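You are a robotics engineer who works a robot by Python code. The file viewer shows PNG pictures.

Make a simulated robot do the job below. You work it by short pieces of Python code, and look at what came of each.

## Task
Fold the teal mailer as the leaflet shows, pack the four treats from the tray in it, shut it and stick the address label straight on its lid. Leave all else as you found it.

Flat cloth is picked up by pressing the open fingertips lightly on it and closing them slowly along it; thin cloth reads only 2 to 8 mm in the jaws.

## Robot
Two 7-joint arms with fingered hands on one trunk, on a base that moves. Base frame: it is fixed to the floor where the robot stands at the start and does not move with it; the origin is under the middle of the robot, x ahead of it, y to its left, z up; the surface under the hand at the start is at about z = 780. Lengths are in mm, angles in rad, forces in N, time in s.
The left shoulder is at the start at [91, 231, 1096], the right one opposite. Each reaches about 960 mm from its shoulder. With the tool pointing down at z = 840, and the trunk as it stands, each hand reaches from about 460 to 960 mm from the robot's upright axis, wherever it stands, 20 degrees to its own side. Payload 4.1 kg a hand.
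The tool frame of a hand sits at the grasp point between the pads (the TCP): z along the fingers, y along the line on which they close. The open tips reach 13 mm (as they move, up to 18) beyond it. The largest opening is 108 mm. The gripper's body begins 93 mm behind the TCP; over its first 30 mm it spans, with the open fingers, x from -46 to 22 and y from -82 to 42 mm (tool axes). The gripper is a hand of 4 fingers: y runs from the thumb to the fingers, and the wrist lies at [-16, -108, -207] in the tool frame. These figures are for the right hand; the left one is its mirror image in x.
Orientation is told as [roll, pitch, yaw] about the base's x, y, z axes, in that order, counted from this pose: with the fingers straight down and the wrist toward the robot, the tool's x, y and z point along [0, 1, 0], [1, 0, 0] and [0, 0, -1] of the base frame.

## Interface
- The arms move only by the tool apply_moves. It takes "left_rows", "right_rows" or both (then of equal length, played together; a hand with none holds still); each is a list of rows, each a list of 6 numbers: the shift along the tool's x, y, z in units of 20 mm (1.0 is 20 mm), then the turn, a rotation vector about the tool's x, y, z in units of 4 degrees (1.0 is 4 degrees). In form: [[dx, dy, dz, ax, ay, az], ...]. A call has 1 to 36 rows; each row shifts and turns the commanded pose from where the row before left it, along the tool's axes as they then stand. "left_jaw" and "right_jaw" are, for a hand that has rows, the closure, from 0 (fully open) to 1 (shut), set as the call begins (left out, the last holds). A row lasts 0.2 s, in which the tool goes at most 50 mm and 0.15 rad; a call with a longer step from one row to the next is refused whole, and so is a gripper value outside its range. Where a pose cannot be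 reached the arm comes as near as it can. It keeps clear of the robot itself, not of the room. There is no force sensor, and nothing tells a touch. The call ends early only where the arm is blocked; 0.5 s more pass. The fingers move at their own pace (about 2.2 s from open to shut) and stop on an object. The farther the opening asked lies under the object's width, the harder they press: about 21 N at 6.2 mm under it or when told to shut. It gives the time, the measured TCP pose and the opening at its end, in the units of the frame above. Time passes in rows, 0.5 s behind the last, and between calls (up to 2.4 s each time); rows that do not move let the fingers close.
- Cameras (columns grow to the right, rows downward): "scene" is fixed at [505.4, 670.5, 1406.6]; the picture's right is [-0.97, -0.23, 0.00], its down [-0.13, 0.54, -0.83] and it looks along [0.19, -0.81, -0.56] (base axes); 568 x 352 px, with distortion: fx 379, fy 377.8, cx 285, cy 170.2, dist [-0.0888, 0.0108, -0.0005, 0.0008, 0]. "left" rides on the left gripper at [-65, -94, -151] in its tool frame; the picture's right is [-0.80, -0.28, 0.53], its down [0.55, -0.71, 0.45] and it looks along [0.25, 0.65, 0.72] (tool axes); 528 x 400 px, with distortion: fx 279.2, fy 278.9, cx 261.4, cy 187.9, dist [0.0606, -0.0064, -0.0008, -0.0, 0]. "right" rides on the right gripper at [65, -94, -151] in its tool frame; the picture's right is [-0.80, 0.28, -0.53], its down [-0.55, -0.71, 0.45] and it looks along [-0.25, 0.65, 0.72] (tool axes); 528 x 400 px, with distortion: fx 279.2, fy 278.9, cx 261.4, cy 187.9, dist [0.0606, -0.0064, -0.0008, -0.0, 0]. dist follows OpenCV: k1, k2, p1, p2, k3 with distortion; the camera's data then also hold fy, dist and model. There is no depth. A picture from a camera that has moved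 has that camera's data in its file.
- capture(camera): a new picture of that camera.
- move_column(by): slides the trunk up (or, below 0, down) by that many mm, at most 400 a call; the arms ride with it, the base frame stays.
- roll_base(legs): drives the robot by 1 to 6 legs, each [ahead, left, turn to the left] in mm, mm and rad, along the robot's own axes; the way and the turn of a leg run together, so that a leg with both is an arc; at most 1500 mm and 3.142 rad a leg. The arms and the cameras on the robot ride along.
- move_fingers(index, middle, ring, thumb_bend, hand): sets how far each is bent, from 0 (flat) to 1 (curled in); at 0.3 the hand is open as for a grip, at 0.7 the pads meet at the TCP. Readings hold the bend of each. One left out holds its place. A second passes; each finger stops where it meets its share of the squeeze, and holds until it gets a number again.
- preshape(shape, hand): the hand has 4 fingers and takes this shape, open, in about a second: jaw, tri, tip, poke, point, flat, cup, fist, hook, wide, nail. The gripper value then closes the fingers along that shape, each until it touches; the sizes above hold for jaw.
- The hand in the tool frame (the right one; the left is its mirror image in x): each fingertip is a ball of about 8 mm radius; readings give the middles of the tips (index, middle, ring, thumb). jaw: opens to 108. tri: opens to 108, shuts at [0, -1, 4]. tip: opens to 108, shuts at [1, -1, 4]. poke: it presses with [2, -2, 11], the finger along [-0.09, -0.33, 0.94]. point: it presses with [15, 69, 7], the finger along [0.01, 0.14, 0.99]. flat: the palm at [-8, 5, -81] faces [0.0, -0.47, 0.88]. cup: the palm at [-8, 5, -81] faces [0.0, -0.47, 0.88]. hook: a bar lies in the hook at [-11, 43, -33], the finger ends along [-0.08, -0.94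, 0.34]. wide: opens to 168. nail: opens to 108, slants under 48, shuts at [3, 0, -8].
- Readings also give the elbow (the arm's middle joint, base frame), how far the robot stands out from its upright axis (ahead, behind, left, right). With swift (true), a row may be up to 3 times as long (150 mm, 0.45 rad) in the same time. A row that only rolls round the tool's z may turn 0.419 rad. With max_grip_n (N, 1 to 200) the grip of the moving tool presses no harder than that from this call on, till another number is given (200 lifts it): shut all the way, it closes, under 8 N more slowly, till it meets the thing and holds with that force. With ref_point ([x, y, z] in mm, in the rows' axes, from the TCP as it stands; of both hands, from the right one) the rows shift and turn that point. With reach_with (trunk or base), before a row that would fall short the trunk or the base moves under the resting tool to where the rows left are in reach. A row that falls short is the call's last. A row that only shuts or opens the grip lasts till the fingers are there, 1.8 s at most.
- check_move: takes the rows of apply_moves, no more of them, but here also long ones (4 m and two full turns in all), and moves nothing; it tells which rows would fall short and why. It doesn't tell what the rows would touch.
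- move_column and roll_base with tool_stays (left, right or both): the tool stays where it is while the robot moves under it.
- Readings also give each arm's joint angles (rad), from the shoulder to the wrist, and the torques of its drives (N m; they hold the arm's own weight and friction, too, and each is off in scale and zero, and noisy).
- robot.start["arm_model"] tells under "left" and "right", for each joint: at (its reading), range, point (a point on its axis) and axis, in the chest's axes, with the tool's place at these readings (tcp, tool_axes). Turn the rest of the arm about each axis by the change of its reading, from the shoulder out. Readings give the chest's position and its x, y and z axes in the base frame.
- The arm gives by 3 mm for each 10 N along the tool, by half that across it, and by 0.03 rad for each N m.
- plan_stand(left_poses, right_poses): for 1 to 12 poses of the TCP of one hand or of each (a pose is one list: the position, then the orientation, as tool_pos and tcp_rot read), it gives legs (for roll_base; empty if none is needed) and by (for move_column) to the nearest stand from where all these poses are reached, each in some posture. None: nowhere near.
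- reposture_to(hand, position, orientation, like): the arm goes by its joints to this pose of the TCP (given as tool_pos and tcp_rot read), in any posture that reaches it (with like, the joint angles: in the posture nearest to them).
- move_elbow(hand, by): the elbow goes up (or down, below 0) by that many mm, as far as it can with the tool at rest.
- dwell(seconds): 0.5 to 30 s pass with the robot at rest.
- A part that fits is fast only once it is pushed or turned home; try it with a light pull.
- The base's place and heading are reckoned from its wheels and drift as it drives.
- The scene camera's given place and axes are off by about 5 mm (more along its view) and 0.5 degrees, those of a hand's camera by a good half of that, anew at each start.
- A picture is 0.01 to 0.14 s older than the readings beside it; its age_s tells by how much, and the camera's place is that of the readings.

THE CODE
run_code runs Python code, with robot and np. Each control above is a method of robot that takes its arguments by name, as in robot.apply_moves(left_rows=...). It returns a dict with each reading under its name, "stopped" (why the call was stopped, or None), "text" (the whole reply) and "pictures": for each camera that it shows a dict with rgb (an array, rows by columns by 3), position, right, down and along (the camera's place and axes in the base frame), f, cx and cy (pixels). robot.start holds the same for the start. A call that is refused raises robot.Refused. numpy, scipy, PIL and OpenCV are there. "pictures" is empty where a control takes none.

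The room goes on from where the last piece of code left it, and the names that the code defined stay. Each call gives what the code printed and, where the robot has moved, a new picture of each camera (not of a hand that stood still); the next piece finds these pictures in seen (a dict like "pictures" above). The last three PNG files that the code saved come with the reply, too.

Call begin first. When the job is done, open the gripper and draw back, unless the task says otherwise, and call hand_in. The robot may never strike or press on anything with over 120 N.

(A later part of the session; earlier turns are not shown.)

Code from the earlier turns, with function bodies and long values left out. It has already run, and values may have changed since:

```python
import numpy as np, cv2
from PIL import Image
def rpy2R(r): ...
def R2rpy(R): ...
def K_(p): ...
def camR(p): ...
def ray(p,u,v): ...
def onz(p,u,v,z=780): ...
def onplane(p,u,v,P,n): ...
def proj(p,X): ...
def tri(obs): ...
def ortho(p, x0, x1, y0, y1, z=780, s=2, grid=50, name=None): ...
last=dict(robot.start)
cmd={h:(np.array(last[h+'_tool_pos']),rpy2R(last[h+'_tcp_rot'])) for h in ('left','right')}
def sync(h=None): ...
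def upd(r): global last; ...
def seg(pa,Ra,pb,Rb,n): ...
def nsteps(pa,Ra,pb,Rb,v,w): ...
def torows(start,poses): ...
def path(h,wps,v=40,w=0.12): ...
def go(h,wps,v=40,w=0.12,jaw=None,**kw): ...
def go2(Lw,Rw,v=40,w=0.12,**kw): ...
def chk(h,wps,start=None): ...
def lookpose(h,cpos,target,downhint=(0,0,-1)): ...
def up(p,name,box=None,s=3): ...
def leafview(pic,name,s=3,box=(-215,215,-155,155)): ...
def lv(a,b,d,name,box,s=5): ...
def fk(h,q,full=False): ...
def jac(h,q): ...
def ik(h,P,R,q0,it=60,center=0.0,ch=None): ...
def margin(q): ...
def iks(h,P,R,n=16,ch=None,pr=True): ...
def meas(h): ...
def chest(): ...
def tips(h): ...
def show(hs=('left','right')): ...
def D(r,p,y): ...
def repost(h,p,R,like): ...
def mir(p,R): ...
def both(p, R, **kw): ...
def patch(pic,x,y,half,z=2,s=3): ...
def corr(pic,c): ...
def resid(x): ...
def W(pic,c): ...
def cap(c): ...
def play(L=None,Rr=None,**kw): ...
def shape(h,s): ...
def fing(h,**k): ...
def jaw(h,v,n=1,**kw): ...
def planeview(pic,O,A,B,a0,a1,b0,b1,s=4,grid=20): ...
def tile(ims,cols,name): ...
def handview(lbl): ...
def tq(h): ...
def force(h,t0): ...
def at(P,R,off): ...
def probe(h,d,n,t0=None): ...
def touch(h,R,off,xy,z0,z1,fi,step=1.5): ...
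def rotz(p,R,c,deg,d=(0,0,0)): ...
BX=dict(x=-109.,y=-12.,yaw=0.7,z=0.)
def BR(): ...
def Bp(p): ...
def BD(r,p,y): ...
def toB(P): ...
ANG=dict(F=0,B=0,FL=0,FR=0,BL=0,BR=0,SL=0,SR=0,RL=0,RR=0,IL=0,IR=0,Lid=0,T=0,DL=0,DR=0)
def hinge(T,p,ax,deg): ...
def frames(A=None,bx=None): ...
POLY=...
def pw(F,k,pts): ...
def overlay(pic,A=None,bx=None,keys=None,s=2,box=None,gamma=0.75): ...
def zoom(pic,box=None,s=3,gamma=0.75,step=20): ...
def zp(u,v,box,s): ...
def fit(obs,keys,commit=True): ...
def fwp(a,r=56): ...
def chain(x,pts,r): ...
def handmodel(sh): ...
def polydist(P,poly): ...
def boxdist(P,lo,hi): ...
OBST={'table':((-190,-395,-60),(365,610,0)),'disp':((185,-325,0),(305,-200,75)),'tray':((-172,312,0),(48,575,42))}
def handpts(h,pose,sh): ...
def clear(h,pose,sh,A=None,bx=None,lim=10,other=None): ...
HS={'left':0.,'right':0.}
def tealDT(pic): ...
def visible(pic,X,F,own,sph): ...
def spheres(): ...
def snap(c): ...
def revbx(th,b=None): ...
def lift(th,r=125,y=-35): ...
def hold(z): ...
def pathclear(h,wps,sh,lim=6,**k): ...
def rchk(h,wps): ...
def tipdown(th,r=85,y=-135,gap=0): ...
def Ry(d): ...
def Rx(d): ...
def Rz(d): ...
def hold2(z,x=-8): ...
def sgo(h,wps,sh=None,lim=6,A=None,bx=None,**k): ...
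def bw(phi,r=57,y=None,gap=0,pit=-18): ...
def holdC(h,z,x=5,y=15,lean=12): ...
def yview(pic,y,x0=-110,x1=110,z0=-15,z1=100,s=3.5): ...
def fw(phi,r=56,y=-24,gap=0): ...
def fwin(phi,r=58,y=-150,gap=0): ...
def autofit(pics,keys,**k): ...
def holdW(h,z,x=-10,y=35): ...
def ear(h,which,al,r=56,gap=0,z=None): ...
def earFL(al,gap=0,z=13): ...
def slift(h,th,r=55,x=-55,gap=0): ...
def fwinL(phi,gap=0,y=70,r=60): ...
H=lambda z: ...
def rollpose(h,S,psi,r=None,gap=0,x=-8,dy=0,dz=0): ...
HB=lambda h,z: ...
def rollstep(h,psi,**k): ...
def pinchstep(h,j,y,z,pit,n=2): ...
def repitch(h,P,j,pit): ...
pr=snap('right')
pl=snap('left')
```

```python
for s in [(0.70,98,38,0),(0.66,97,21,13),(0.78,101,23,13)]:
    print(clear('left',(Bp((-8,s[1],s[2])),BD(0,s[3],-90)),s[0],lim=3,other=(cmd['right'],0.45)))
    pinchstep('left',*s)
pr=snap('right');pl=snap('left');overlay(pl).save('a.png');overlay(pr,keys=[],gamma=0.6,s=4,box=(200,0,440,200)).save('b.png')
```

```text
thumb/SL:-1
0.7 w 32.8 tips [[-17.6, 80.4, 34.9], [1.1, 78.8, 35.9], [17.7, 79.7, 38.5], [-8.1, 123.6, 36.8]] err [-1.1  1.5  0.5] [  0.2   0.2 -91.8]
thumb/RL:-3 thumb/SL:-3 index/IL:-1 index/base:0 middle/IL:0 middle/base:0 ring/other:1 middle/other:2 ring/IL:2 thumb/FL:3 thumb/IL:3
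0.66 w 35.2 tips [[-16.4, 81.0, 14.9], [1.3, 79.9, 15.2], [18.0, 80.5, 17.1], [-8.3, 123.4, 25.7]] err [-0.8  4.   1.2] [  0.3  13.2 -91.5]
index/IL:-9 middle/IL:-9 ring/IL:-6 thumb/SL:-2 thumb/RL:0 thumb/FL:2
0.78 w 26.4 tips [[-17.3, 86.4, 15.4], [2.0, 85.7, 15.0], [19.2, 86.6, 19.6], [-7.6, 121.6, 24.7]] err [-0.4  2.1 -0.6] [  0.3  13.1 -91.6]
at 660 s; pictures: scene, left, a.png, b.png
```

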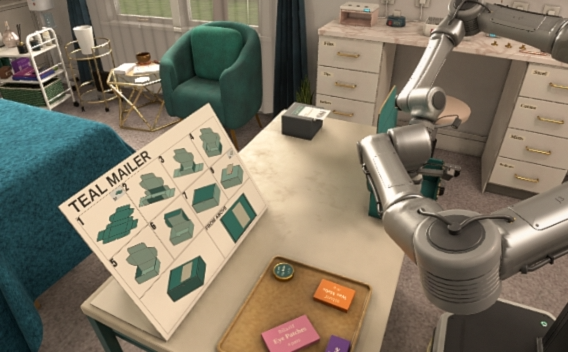

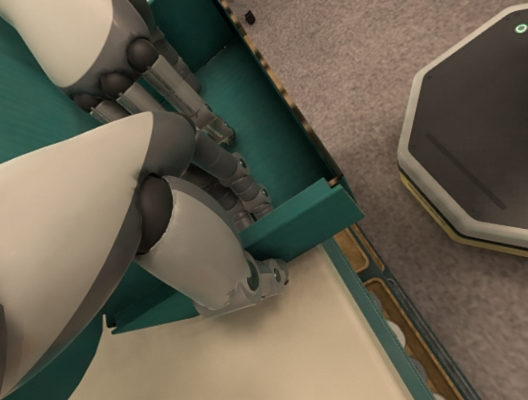

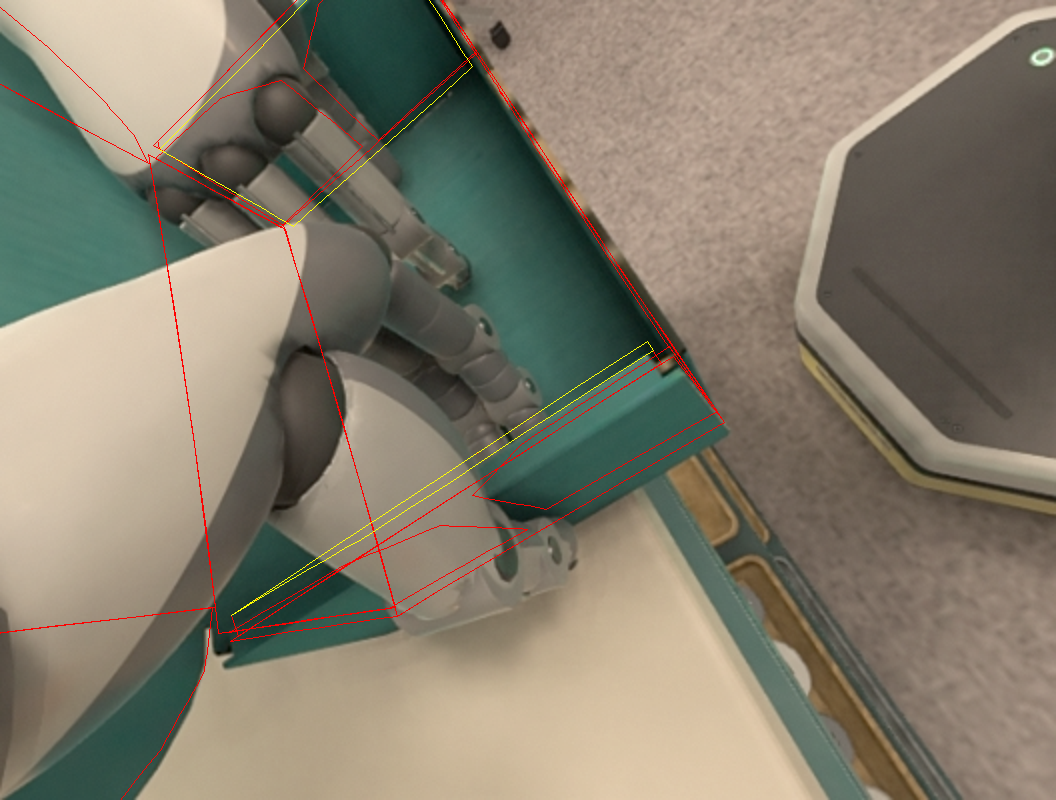

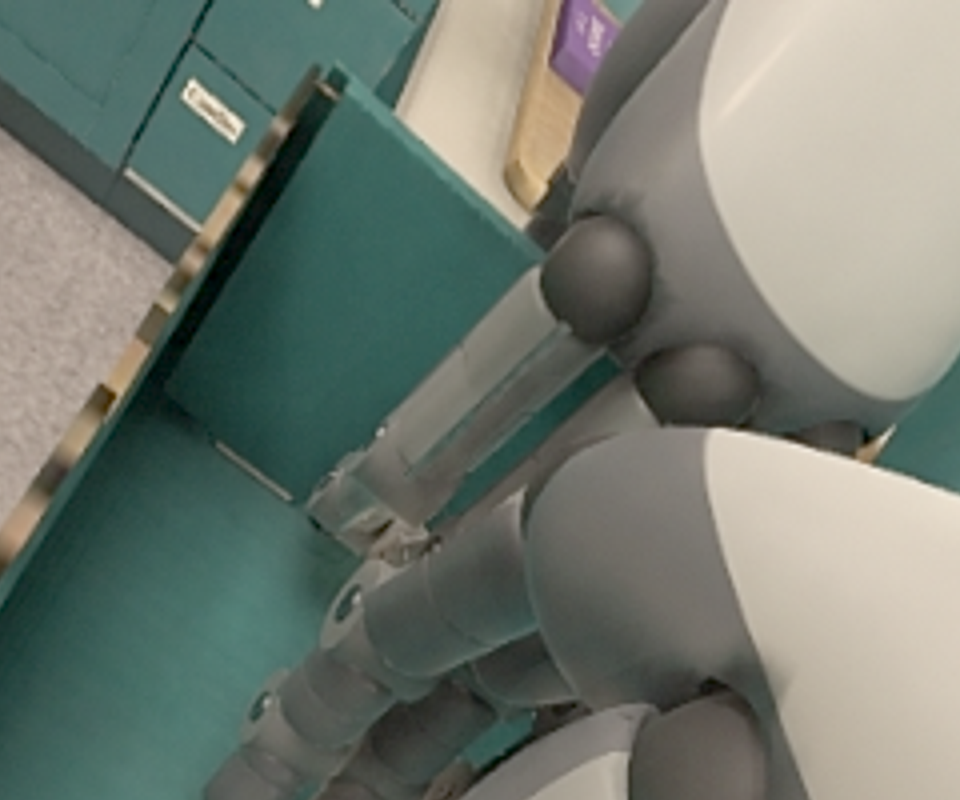

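```python
for s in [(0.92,105,24.5,13),(1.0,109,24.5,13)]: pinchstep('left',*s)
upd(robot.dwell(seconds=1.0));print(last['left_grip_width'])
pr=snap('right');pl=snap('left');overlay(pl).save('a.png');overlay(pr,keys=[],gamma=0.6,s=4,box=(200,0,440,200)).save('b.png')
```

```text
0.92 w 20.2 tips [[-16.1, 96.2, 16.4], [2.9, 95.1, 16.5], [19.5, 95.2, 19.8], [-6.3, 125.2, 24.6]] err [ 0.7  5.1 -1.6] [  0.3  13.1 -91.7]
1.0 w 11.8 tips [[-16.5, 104.2, 18.7], [2.5, 102.3, 18.5], [18.8, 103.0, 22.3], [-9.0, 123.1, 24.5]] err [ 0.   3.9 -0.7] [  0.3  13.1 -91.7]
11.5
at 665 s; pictures: scene, left, a.png, b.png
```

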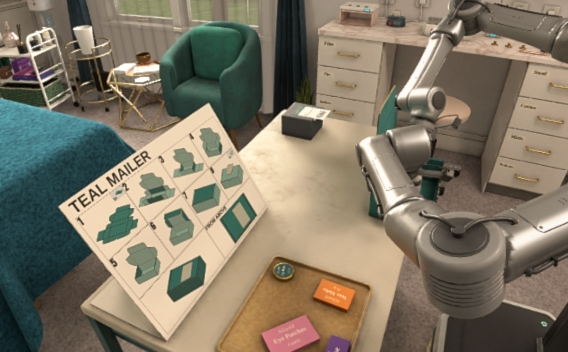

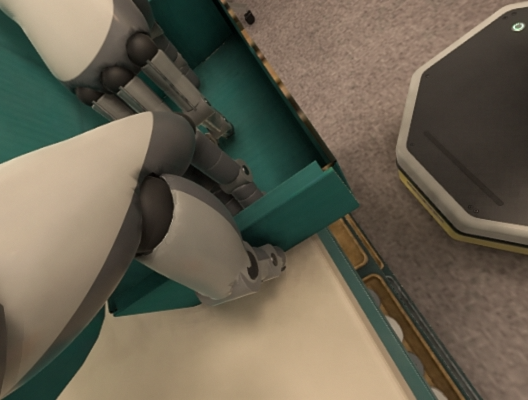

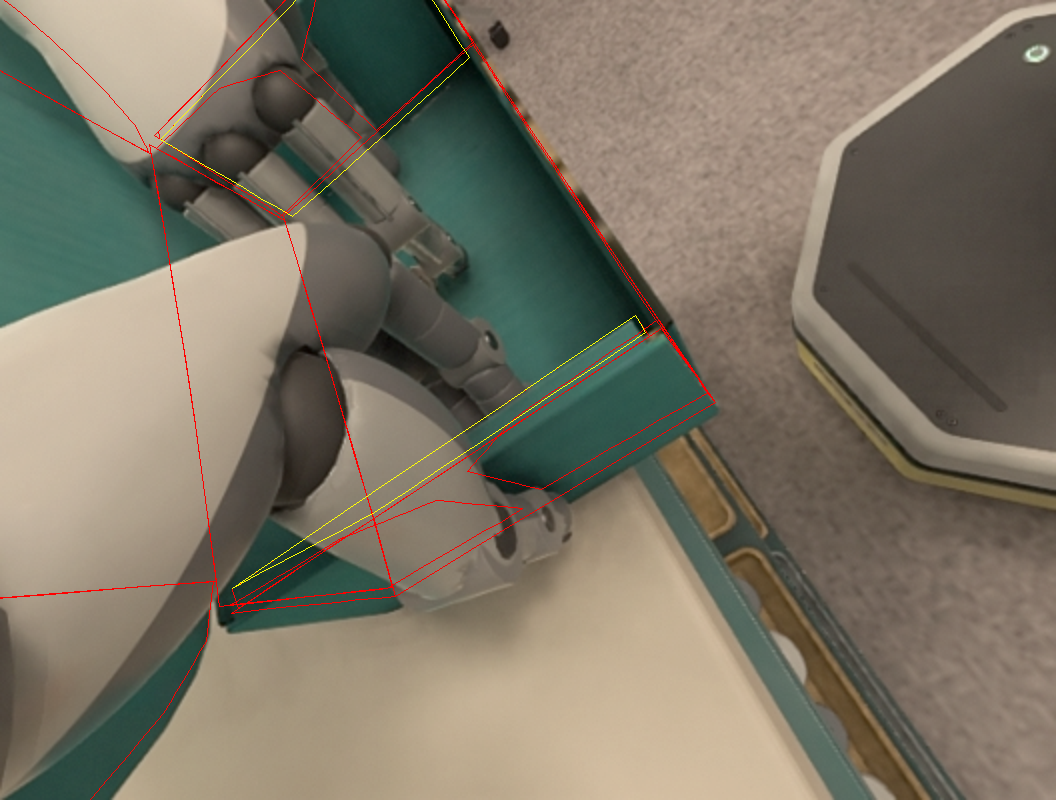

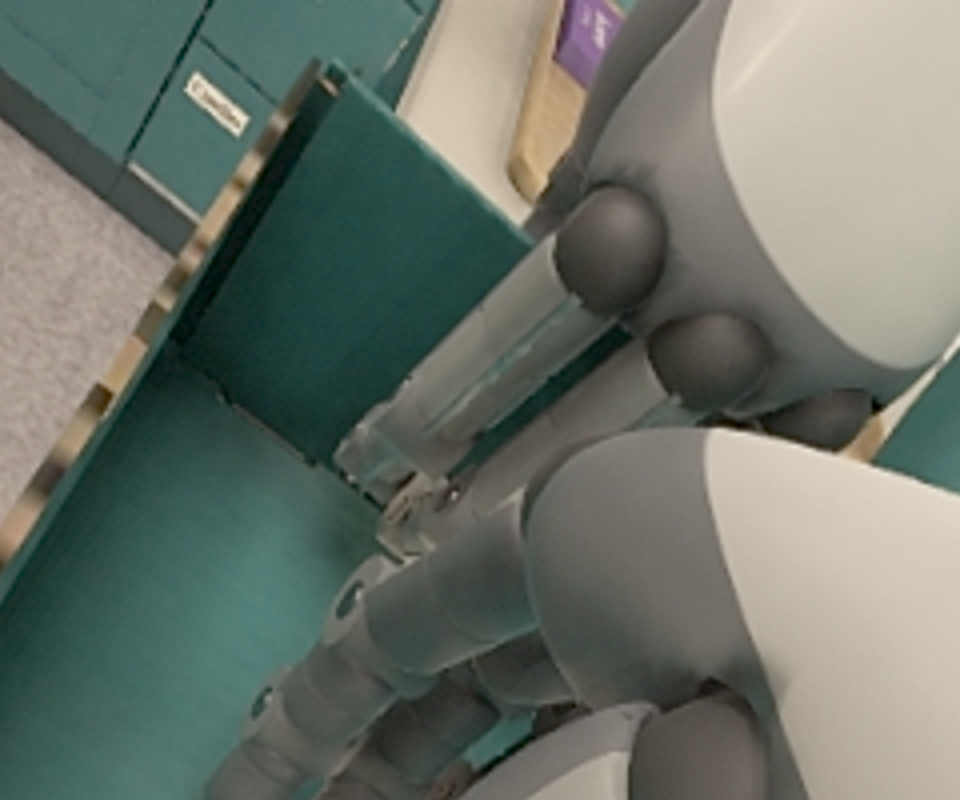

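```python
pinchstep('left',0.7,110,25,10);upd(robot.dwell(seconds=1.0))
pr=snap('right');overlay(pr,keys=[],gamma=0.6,s=4,box=(200,0,440,200)).save('b.png')
```

```text
0.7 w 33.9 tips [[-16.5, 89.0, 16.3], [0.7, 88.1, 16.6], [19.1, 87.8, 20.3], [-7.2, 136.1, 25.4]] err [-0.1  1.  -0.6] [  0.3  10.1 -91.6]
at 667 s; pictures: scene, left, b.png
```

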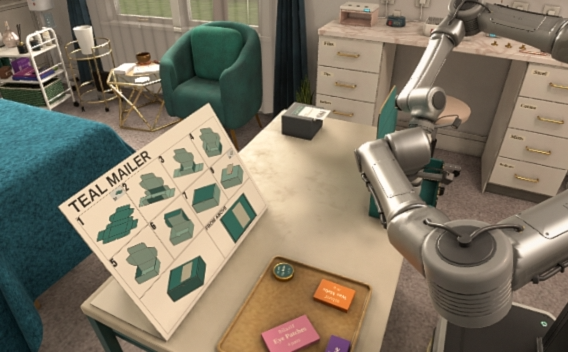

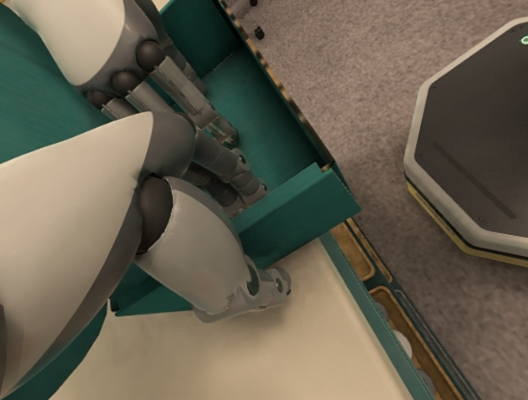

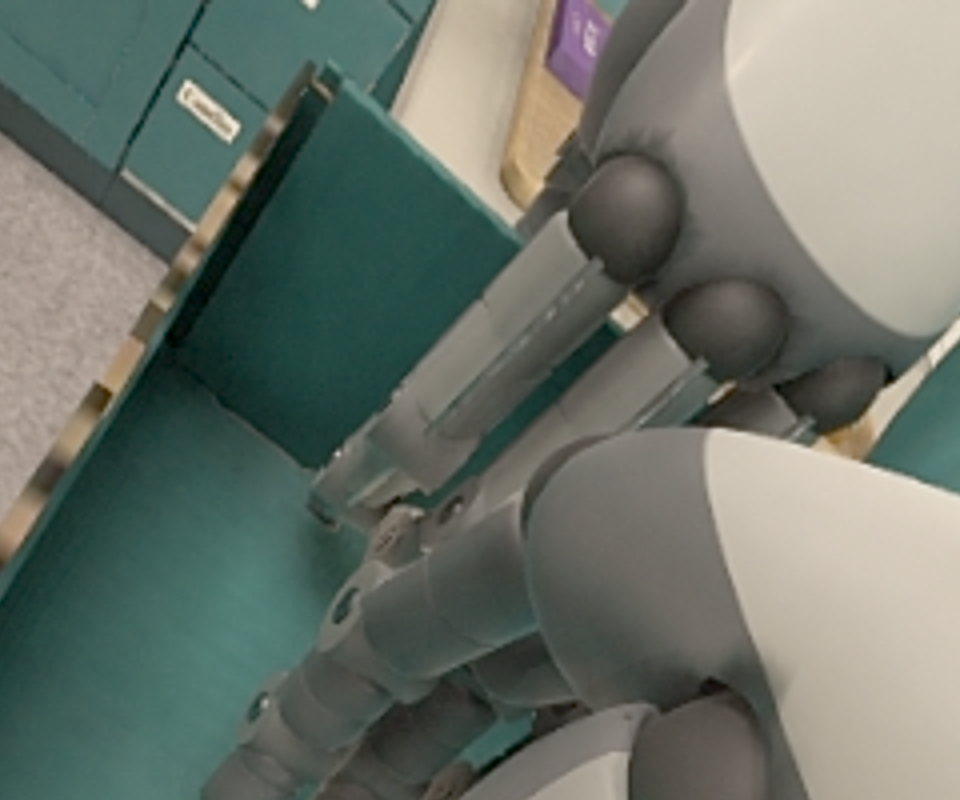

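```python
ANG.update(SL=90,RL=90,IL=90,FL=90,BL=90)
go('right',[holdW('right',25,x=-6,y=38)],v=6)
go('right',[holdW('right',115,x=-6,y=38),(np.array([-175,-150,150.]),D(0,0,88))],v=25)
pinchstep('left',1.0,111,26,10);upd(robot.dwell(seconds=0.7));print(last['left_grip_width'])
pr=snap('right');overlay(pr,gamma=0.6).save('b.png')
for k in ('DL','T','Lid','F','FL','IL'): print(k,POLY[k])
```

```text
1.0 w 1.7 tips [[-16.9, 108.8, 19.5], [2.7, 107.5, 20.4], [21.0, 107.4, 23.9], [-6.6, 127.8, 25.0]] err [ 1.   2.3 -0.4] [  0.3  10.  -91.7]
1.4
DL [(144, 102.5), (148, 119), (160, 134), (178, 149), (205, 164), (254, 164), (275, 102.5)]
T [(281, -96), (326, -96), (340, -90), (346, -76), (346, 76), (340, 90), (326, 96), (281, 96)]
Lid [(143, -102.5), (281, -102.5), (281, 102.5), (143, 102.5)]
F [(-71.5, -110), (-143, -110), (-143, -11), (-136, -9), (-132, 0), (-136, 9), (-143, 11), (-143, 110), (-71.5, 110)]
FL [(-74.5, 110), (-74.5, 177.5), (-124, 177.5), (-137, 153), (-140, 110)]
IL [(-68.5, 190.5), (-65.5, 261.5), (65.5, 261.5), (68.5, 190.5)]
at 673 s; pictures: scene, right, left, b.png
```

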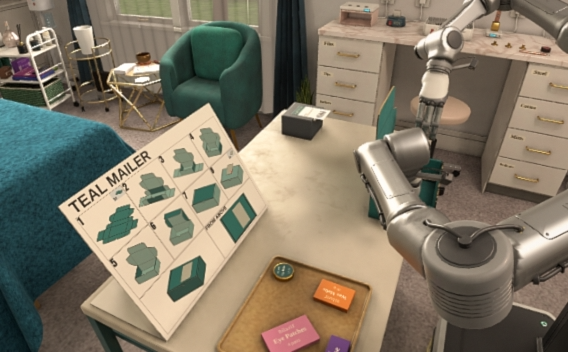

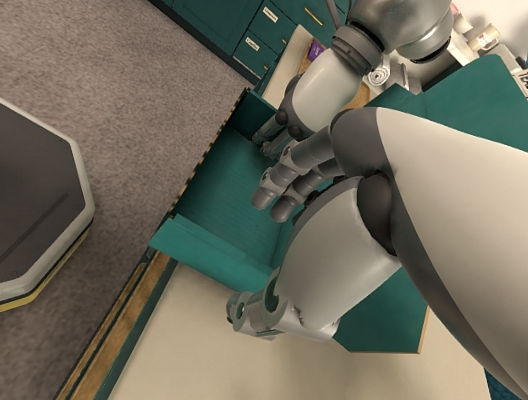

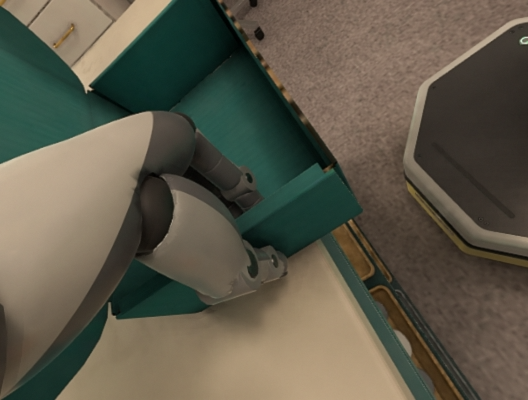

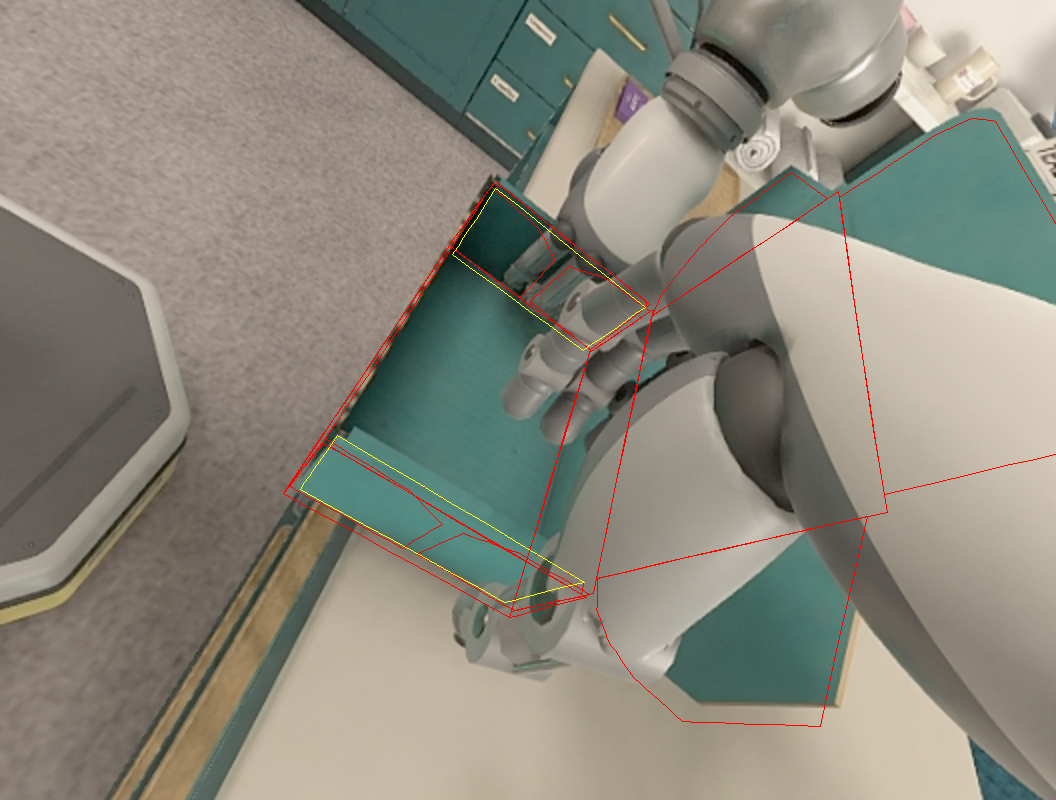

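```python
p,R=cmd['left']
go('left',[(p+[34,0,0.5],Rz(1.5)@R),(p+[68,0,0.5],Rz(3)@R)],v=6)
print(meas('left')[0]-cmd['left'][0])
BX['x']+=68+5;BX['yaw']+=2;BX['y']+=3
pr=snap('right');pl=snap('left');overlay(pr,gamma=0.6).save('b.png');overlay(pl,gamma=0.6).save('a.png')
```

```text
[1.14696553 1.07052005 1.2       ]
at 676 s; pictures: scene, left, b.png, a.png
```

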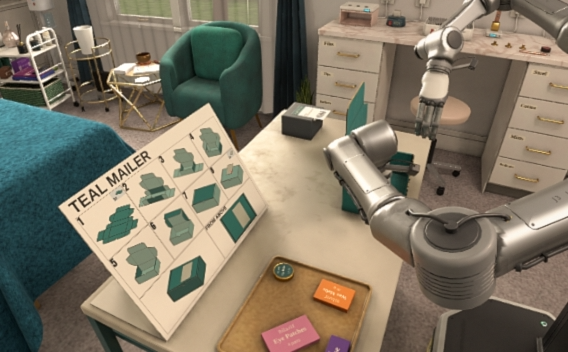

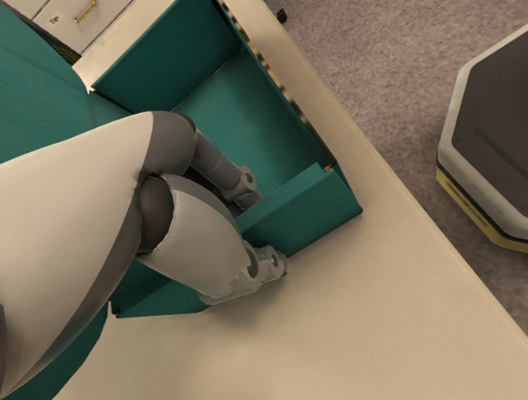

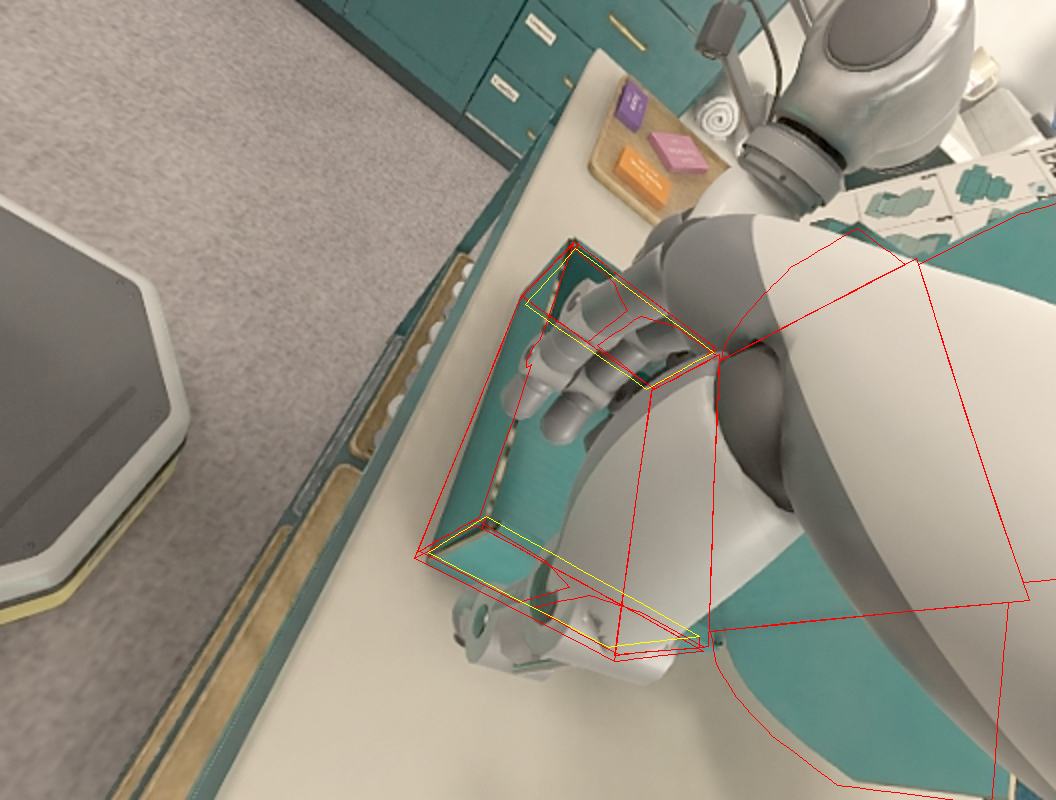

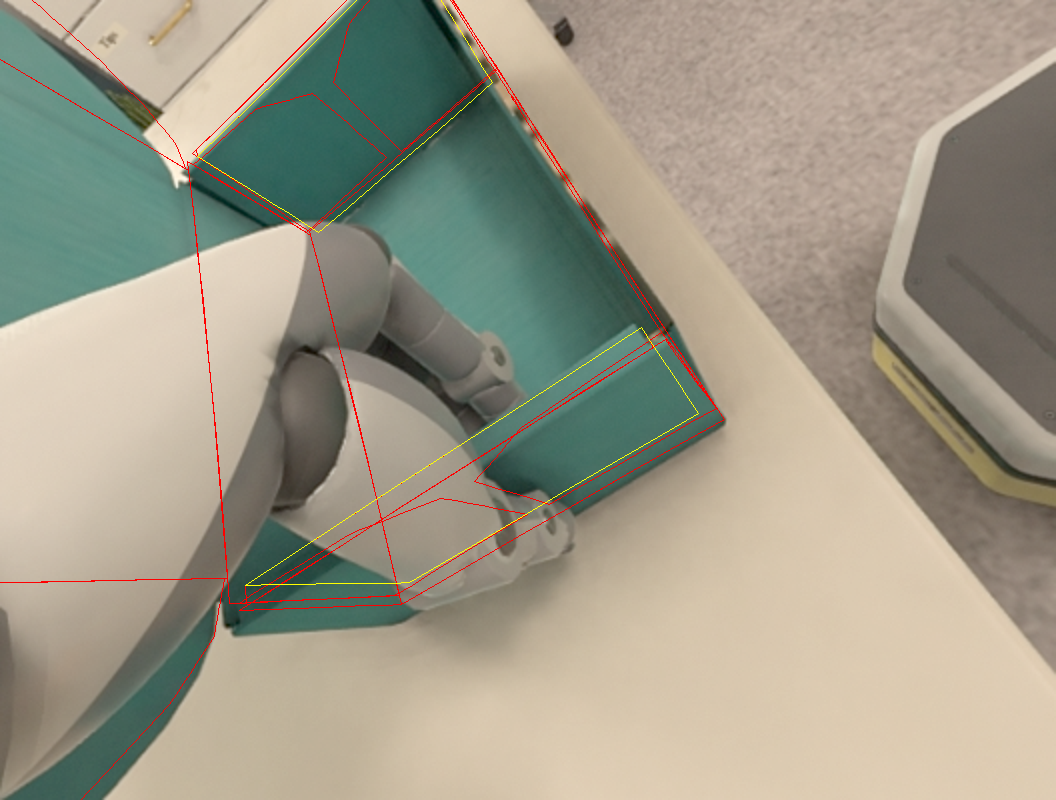

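```python
jaw('left',0.7);upd(robot.dwell(seconds=1.0));HS['left']=0.7
p,R=cmd['left']
sgo('left',[(p+[0,0,45],R),(p+[-15,5,95],D(0,0,-89))],v=12)
sgo('left',[(np.array([-130,220,150.]),D(0,0,-89))],v=30)
pr=snap('right');pl=snap('left');ps=snap('scene')
autofit([pl,pr,ps],['x','y','yaw','B','F'])
overlay(pr,gamma=0.6).save('b.png');overlay(pl,gamma=0.6).save('a.png');print(BX,ANG)
```

```text
left steps 9 []
every row is in reach
left steps 11 []
every row is in reach
{'x': -80.3, 'y': -11.3, 'yaw': 2.7, 'B': 87.3, 'F': 89.3} n 459 inl 0.56
{'x': np.float64(-80.26088943008406), 'y': np.float64(-11.340203630629718), 'yaw': np.float64(2.675707385738145), 'z': 0.0} {'F': np.float64(89.30503350273924), 'B': np.float64(87.3448325368771), 'FL': 90, 'FR': 90, 'BL': 90, 'BR': 90, 'SL': 90, 'SR': 90, 'RL': 90, 'RR': 90, 'IL': 90, 'IR': 90, 'Lid': np.float64(-0.07235265995164603), 'T': 0, 'DL': 0, 'DR': 0}
at 683 s; pictures: scene, left, b.png, a.png
```

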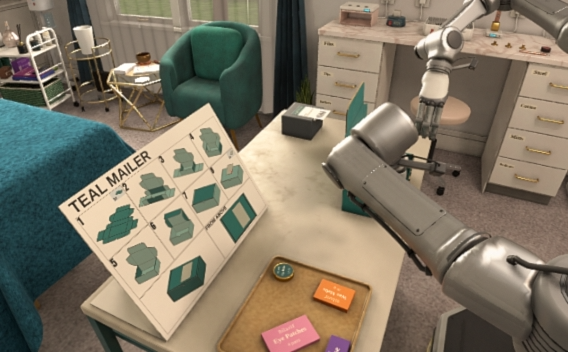

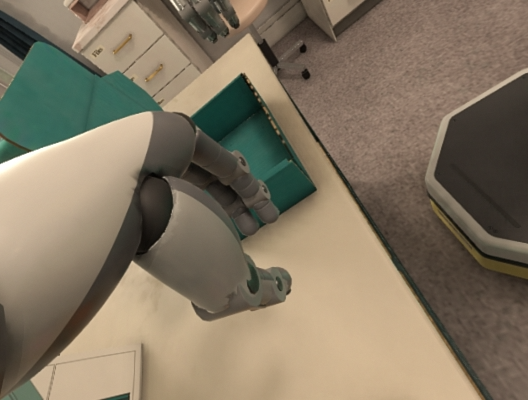

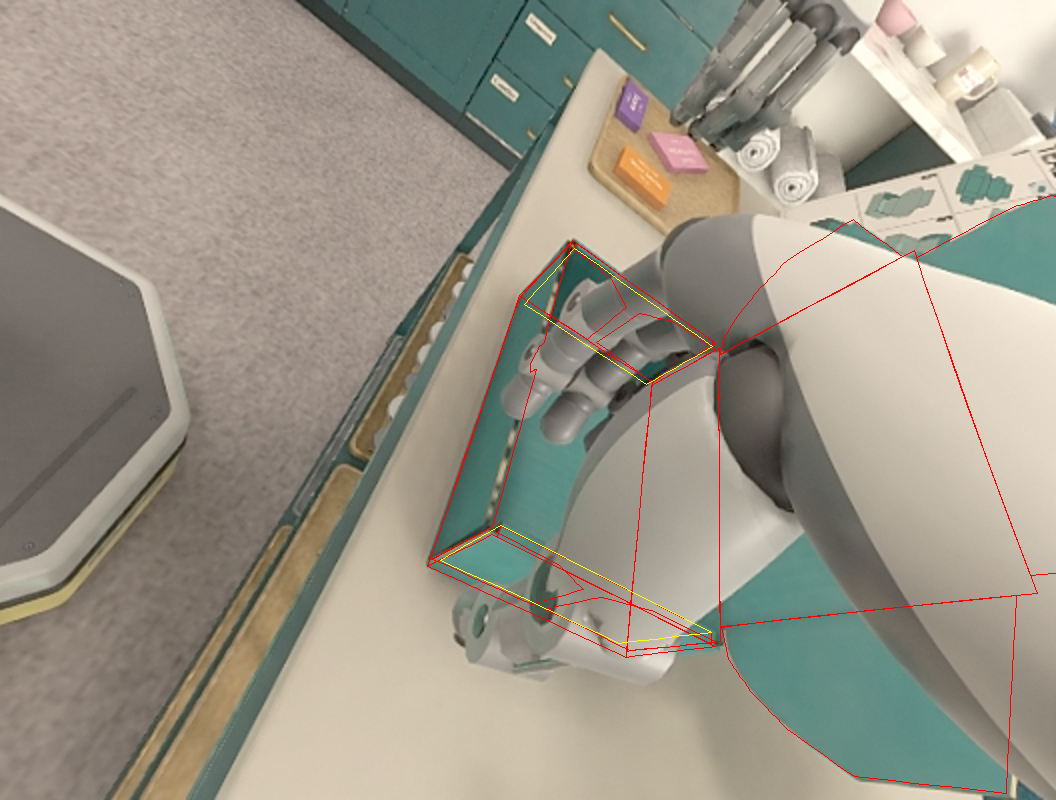

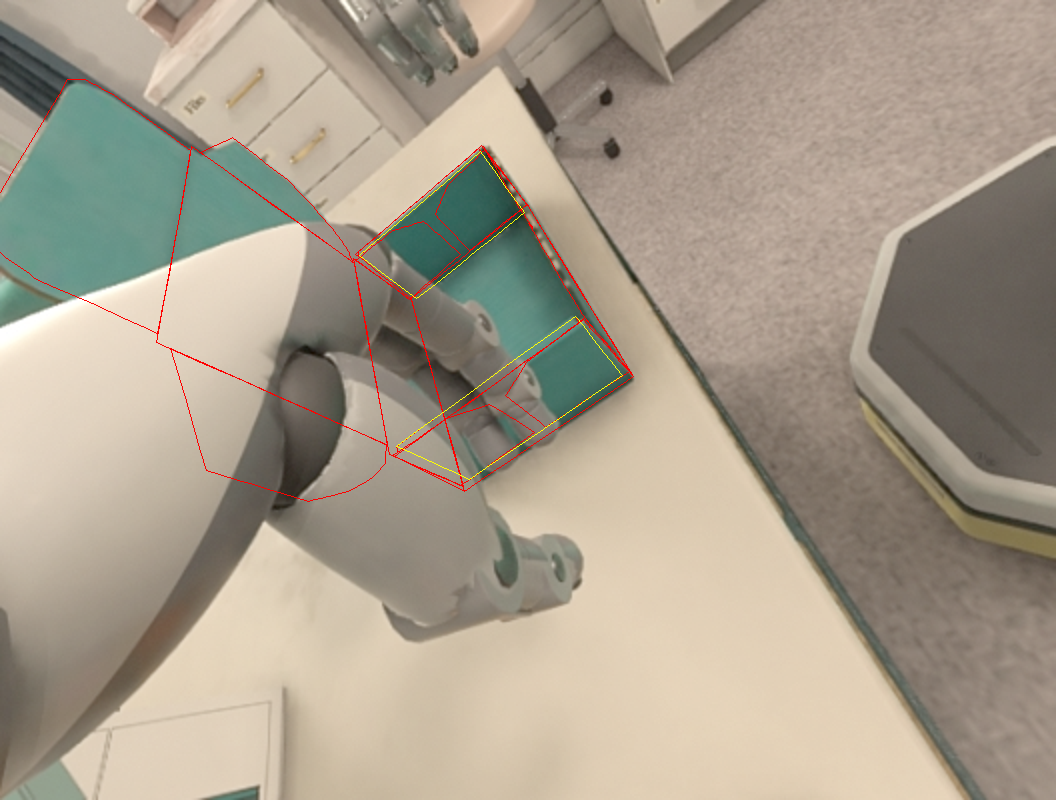

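```python
sgo('left',[(np.array([-110,330,160.]),D(0,5,-50)),(np.array([-70,500,150.]),D(0,12,-10))],v=40,w=0.12,jaw=0.3);HS['left']=0.3
v1=snap('left');ortho(v1,-200,80,290,600,z=20,s=3,name='a.png')
ps=snap('scene');ortho(ps,-200,80,290,600,z=20,s=3,name='b.png');show(['left'])
```

```text
left steps 25 []
every row is in reach
left pos [-70.9 501.4 150.1] rpy [ -0.1  11.9 -10. ] err [-0.9  1.4  0.1] [-0.1 -0.1  0.1] w 77.7 elb [-443.  590.  491.] q [ 1.55  1.7  -1.9   1.59 -1.21  0.74  3.02]
t 686.5 stopped None
at 686 s; pictures: scene, left, a.png, b.png
```

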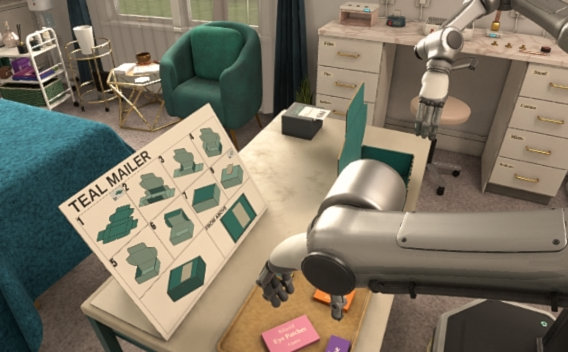

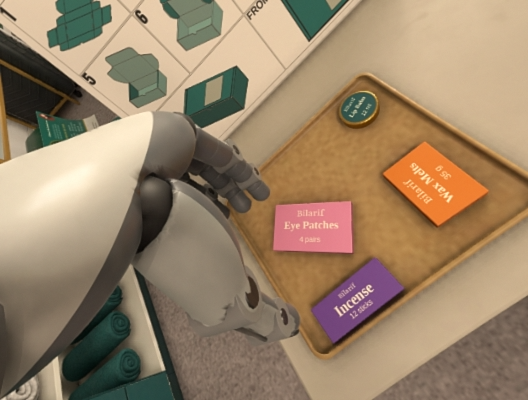

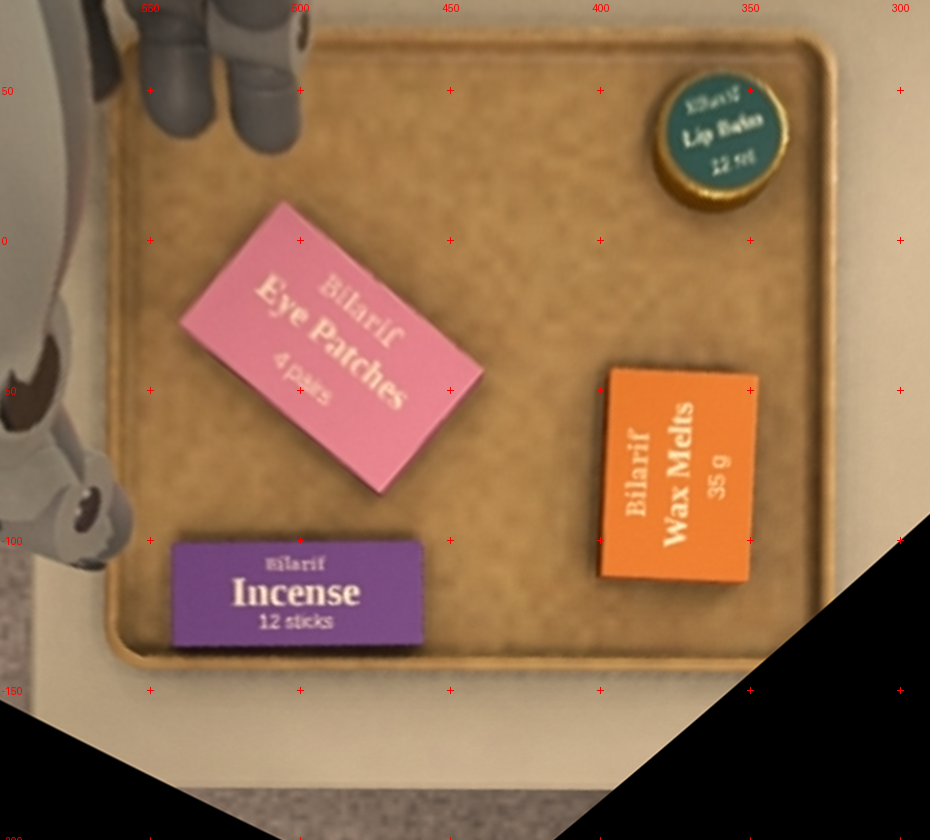

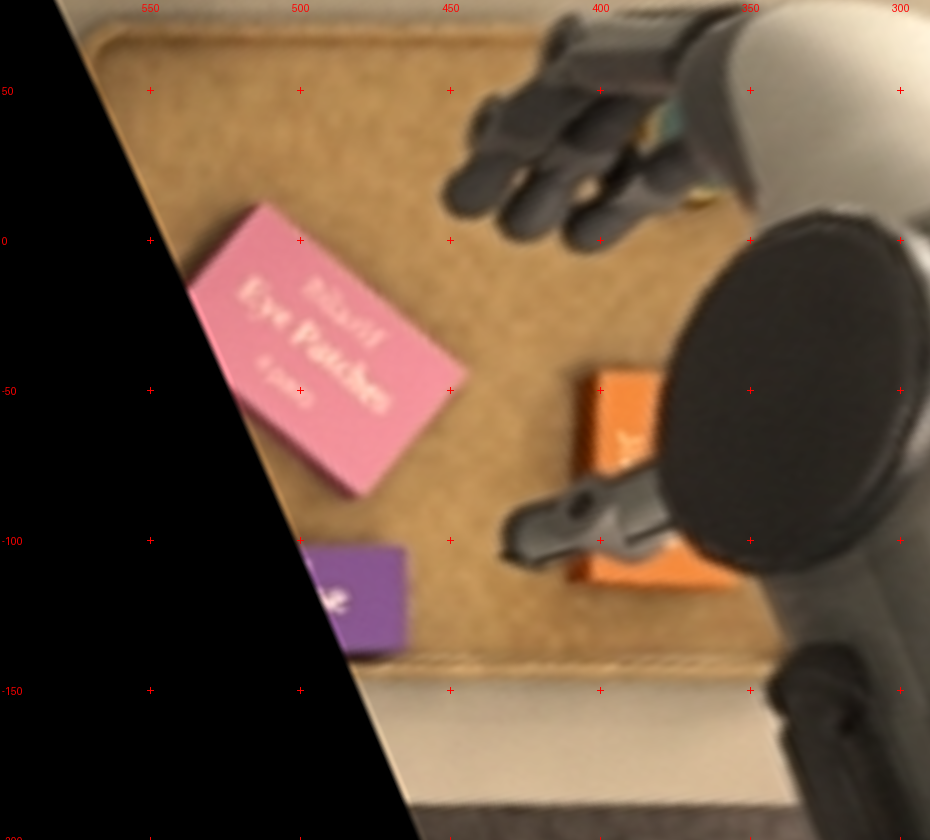

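```python
sgo('left',[(np.array([-150,580,110.]),D(0,-12,-35))],v=30)
v2=snap('left');zoom(v2,(180,20,528,300),3,'a.png') if False else None
Image.fromarray(v2['rgb']).resize((1584,1200),Image.BICUBIC).save('a.png');show(['left'])
```

```text
left steps 10 []
every row is in reach
left pos [-149.2  582.4  109.7] rpy [  0.2 -12.1 -35.1] err [ 0.8  2.4 -0.3] [ 0.1 -0.2 -0. ] w 78.2 elb [-537.  603.  483.] q [ 1.08  1.93 -1.92  1.71  0.22  0.58  1.1 ]
t 688.2 stopped None
at 688 s; pictures: scene, left, a.png
```

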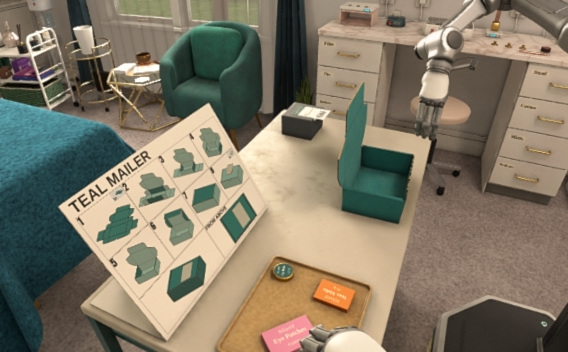

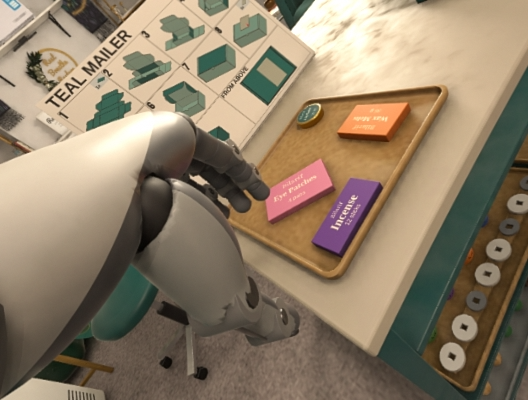

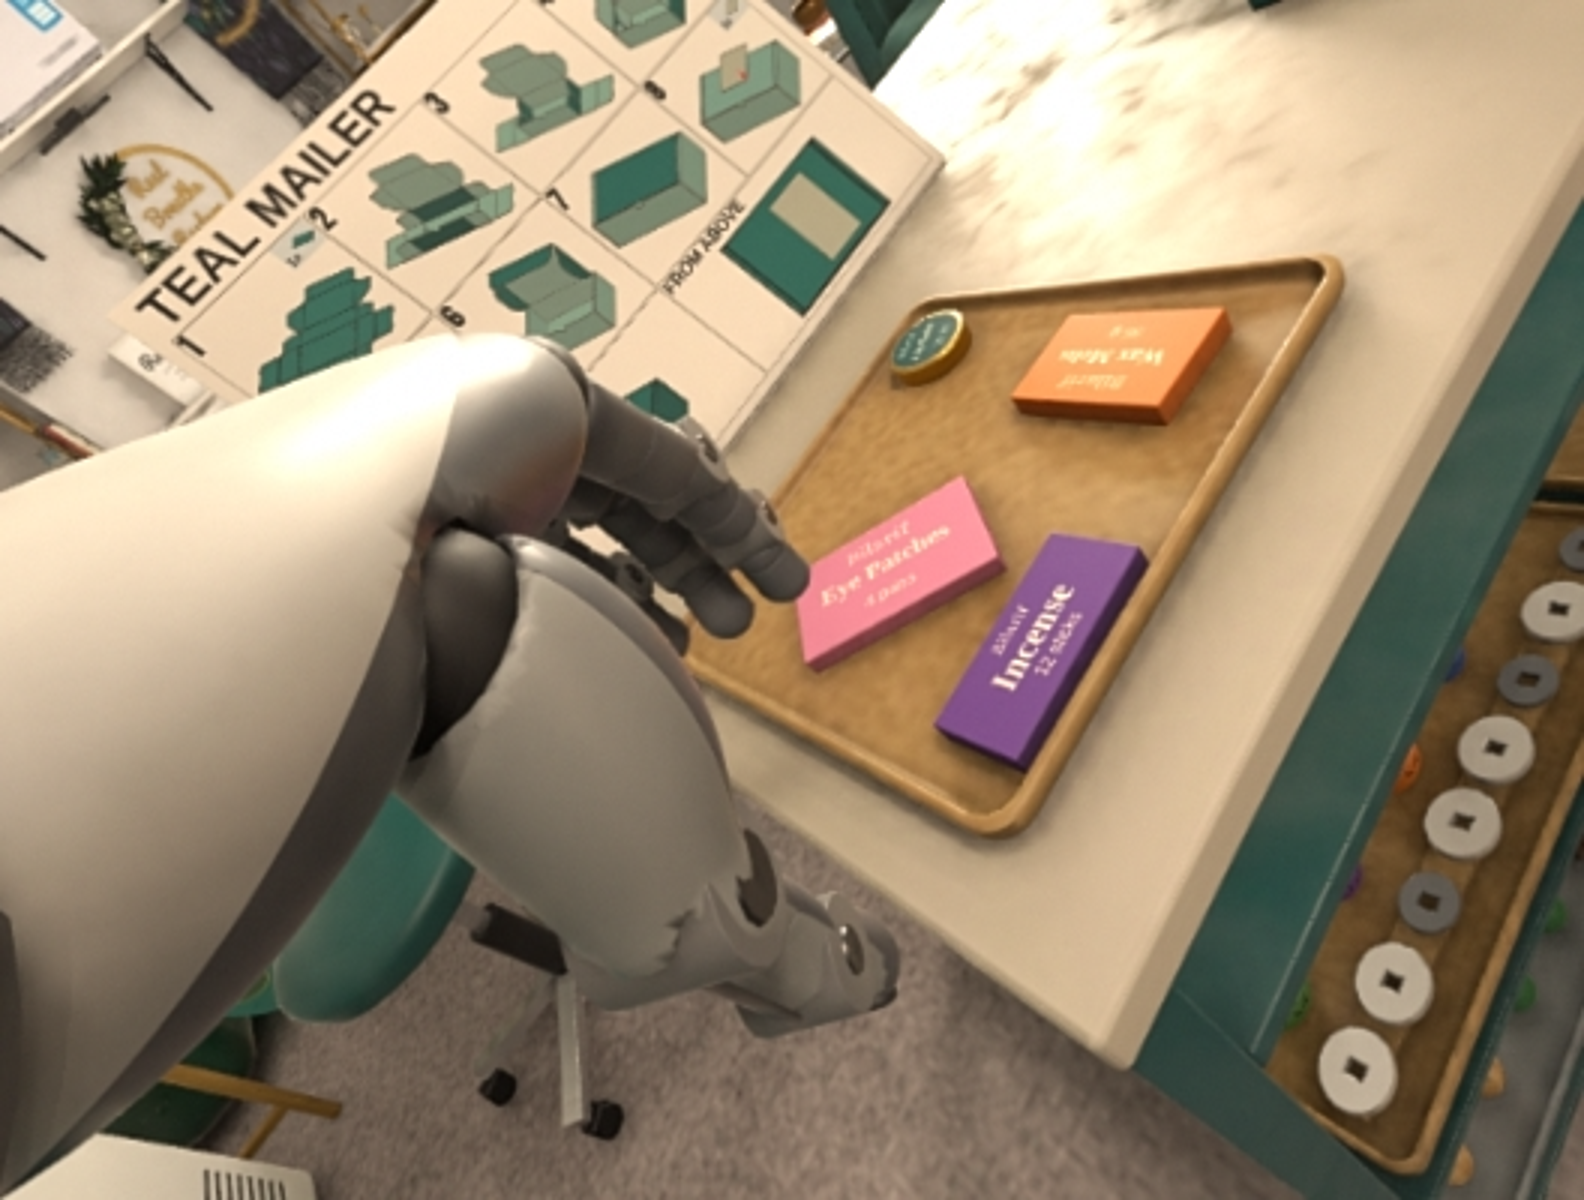

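```python
def o1(c,r): return proj(v1,np.array([[80-r/3,600-c/3,20.]]))[0]
def t2(a,b):
    X,e=tri([(v1,*o1(*a)),(v2,(b[0]+.5)/3-.5,(b[1]+.5)/3-.5)]);print(X.round(1),e);return X
print('pink');pk=[t2(*a) for a in [((484,371),(962,477)),((381,493),(1000,555)),((179,322),(808,662))]]
print('orange');og=[t2(*a) for a in [((758,375),(1072,314)),((748,582),(1222,307)),((601,576),(1162,405)),((611,368),(1013,398))]]
print('purple');pu=[t2(*a) for a in [((423,541),(1052,534)),((423,646),(1140,546)),((173,645),(1017,757)),((172,542),(936,724))]]
print('tin');tn=t2((724,132),(927,342))
# bottoms: vertical edges in v2
def zb(P,b):
    zs=np.linspace(-10,30,401);uv=proj(v2,np.c_[np.tile(P[:2],(401,1)),zs]);i=np.argmin(np.linalg.norm(uv-[(b[0]+.5)/3-.5,(b[1]+.5)/3-.5],axis=1));return zs[i]
print('bottom',zb(pk[1],(1005,569)),zb(pk[2],(815,672)),zb(og[2],(1166,422)),zb(og[1],(1231,324)),zb(pu[2],(1023,770)),zb(pu[0],(1052,534)))
print('table corner',t2((33,787),(1112,1050)))
print('rim',t2((125,655),(1005,822)),t2((820,45),(925,303)))
for z in (16,): ortho(v2,-200,80,290,600,z=z,s=3,name='a.png')
```

```text
pink
[-40.7 438.1  10.2] [0.3, 0.3]
[-83.2 473.1  11.4] [0.8, 0.8]
[-25.  541.8  11.4] [1.4, 1.4]
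orange
[-43.  344.1  12.1] [0.8, 0.8]
[-113.3  349.    14.4] [0.2, 0.2]
[-111.9  398.    13. ] [0.8, 0.8]
[-40.6 394.2  11.5] [1.0, 1.0]
purple
[-99.1 459.3  10.8] [0.1, 0.1]
[-135.   459.4   13.1] [0.2, 0.2]
[-135.3  543.5   14.4] [0.7, 0.7]
[-100.3  544.1   12.6] [1.0, 1.0]
tin
[ 40.8 355.   10.4] [1.1, 1.1]
bottom 3.6000000000000014 3.8000000000000007 4.600000000000001 5.200000000000001 7.100000000000001 10.8
[-186.6  598.9   -3.8] [1.6, 1.6]
table corner [-186.55526993  598.85801217   -3.83546576]
[-138.7  562.     8.3] [0.7, 0.7]
[ 72.7 319.3   6. ] [2.5, 2.5]
rim [-138.6574932   562.04697148    8.26416468] [ 72.71016114 319.32425079   5.98145952]
at 688 s; pictures: a.png
```

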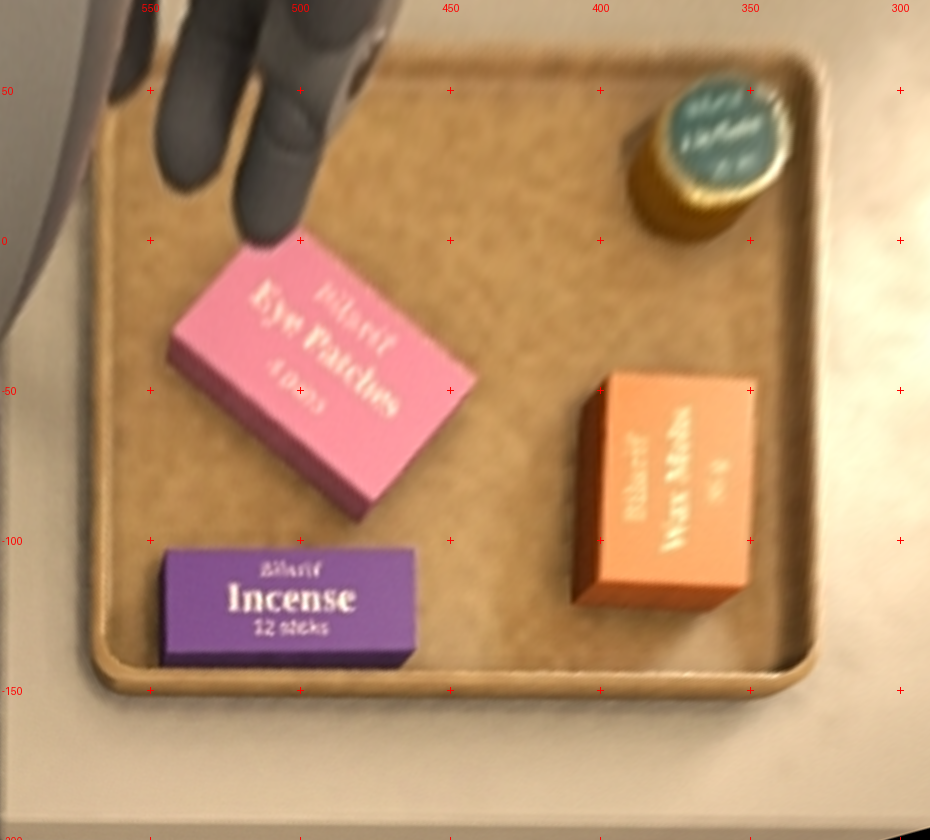

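```python
OBST['tray']=((-145,320,0),(72,567,18))
sgo('left',[(np.array([-60,480,90.]),D(0,-15,-20)),(np.array([10,430,55.]),D(0,-25,-10))],v=30)
v3=snap('left');zoom(v3,(240,60,528,300),5).save('a.png')
sgo('left',[(np.array([50,440,60.]),D(0,18,-10))],v=30)
v4=snap('left');ortho(v4,-140,90,300,480,z=15,s=5,grid=25,name='b.png')
```

```text
left steps 20 []
every row is in reach
left steps 10 []
every row is in reach
at 693 s; pictures: scene, left, a.png, b.png
```

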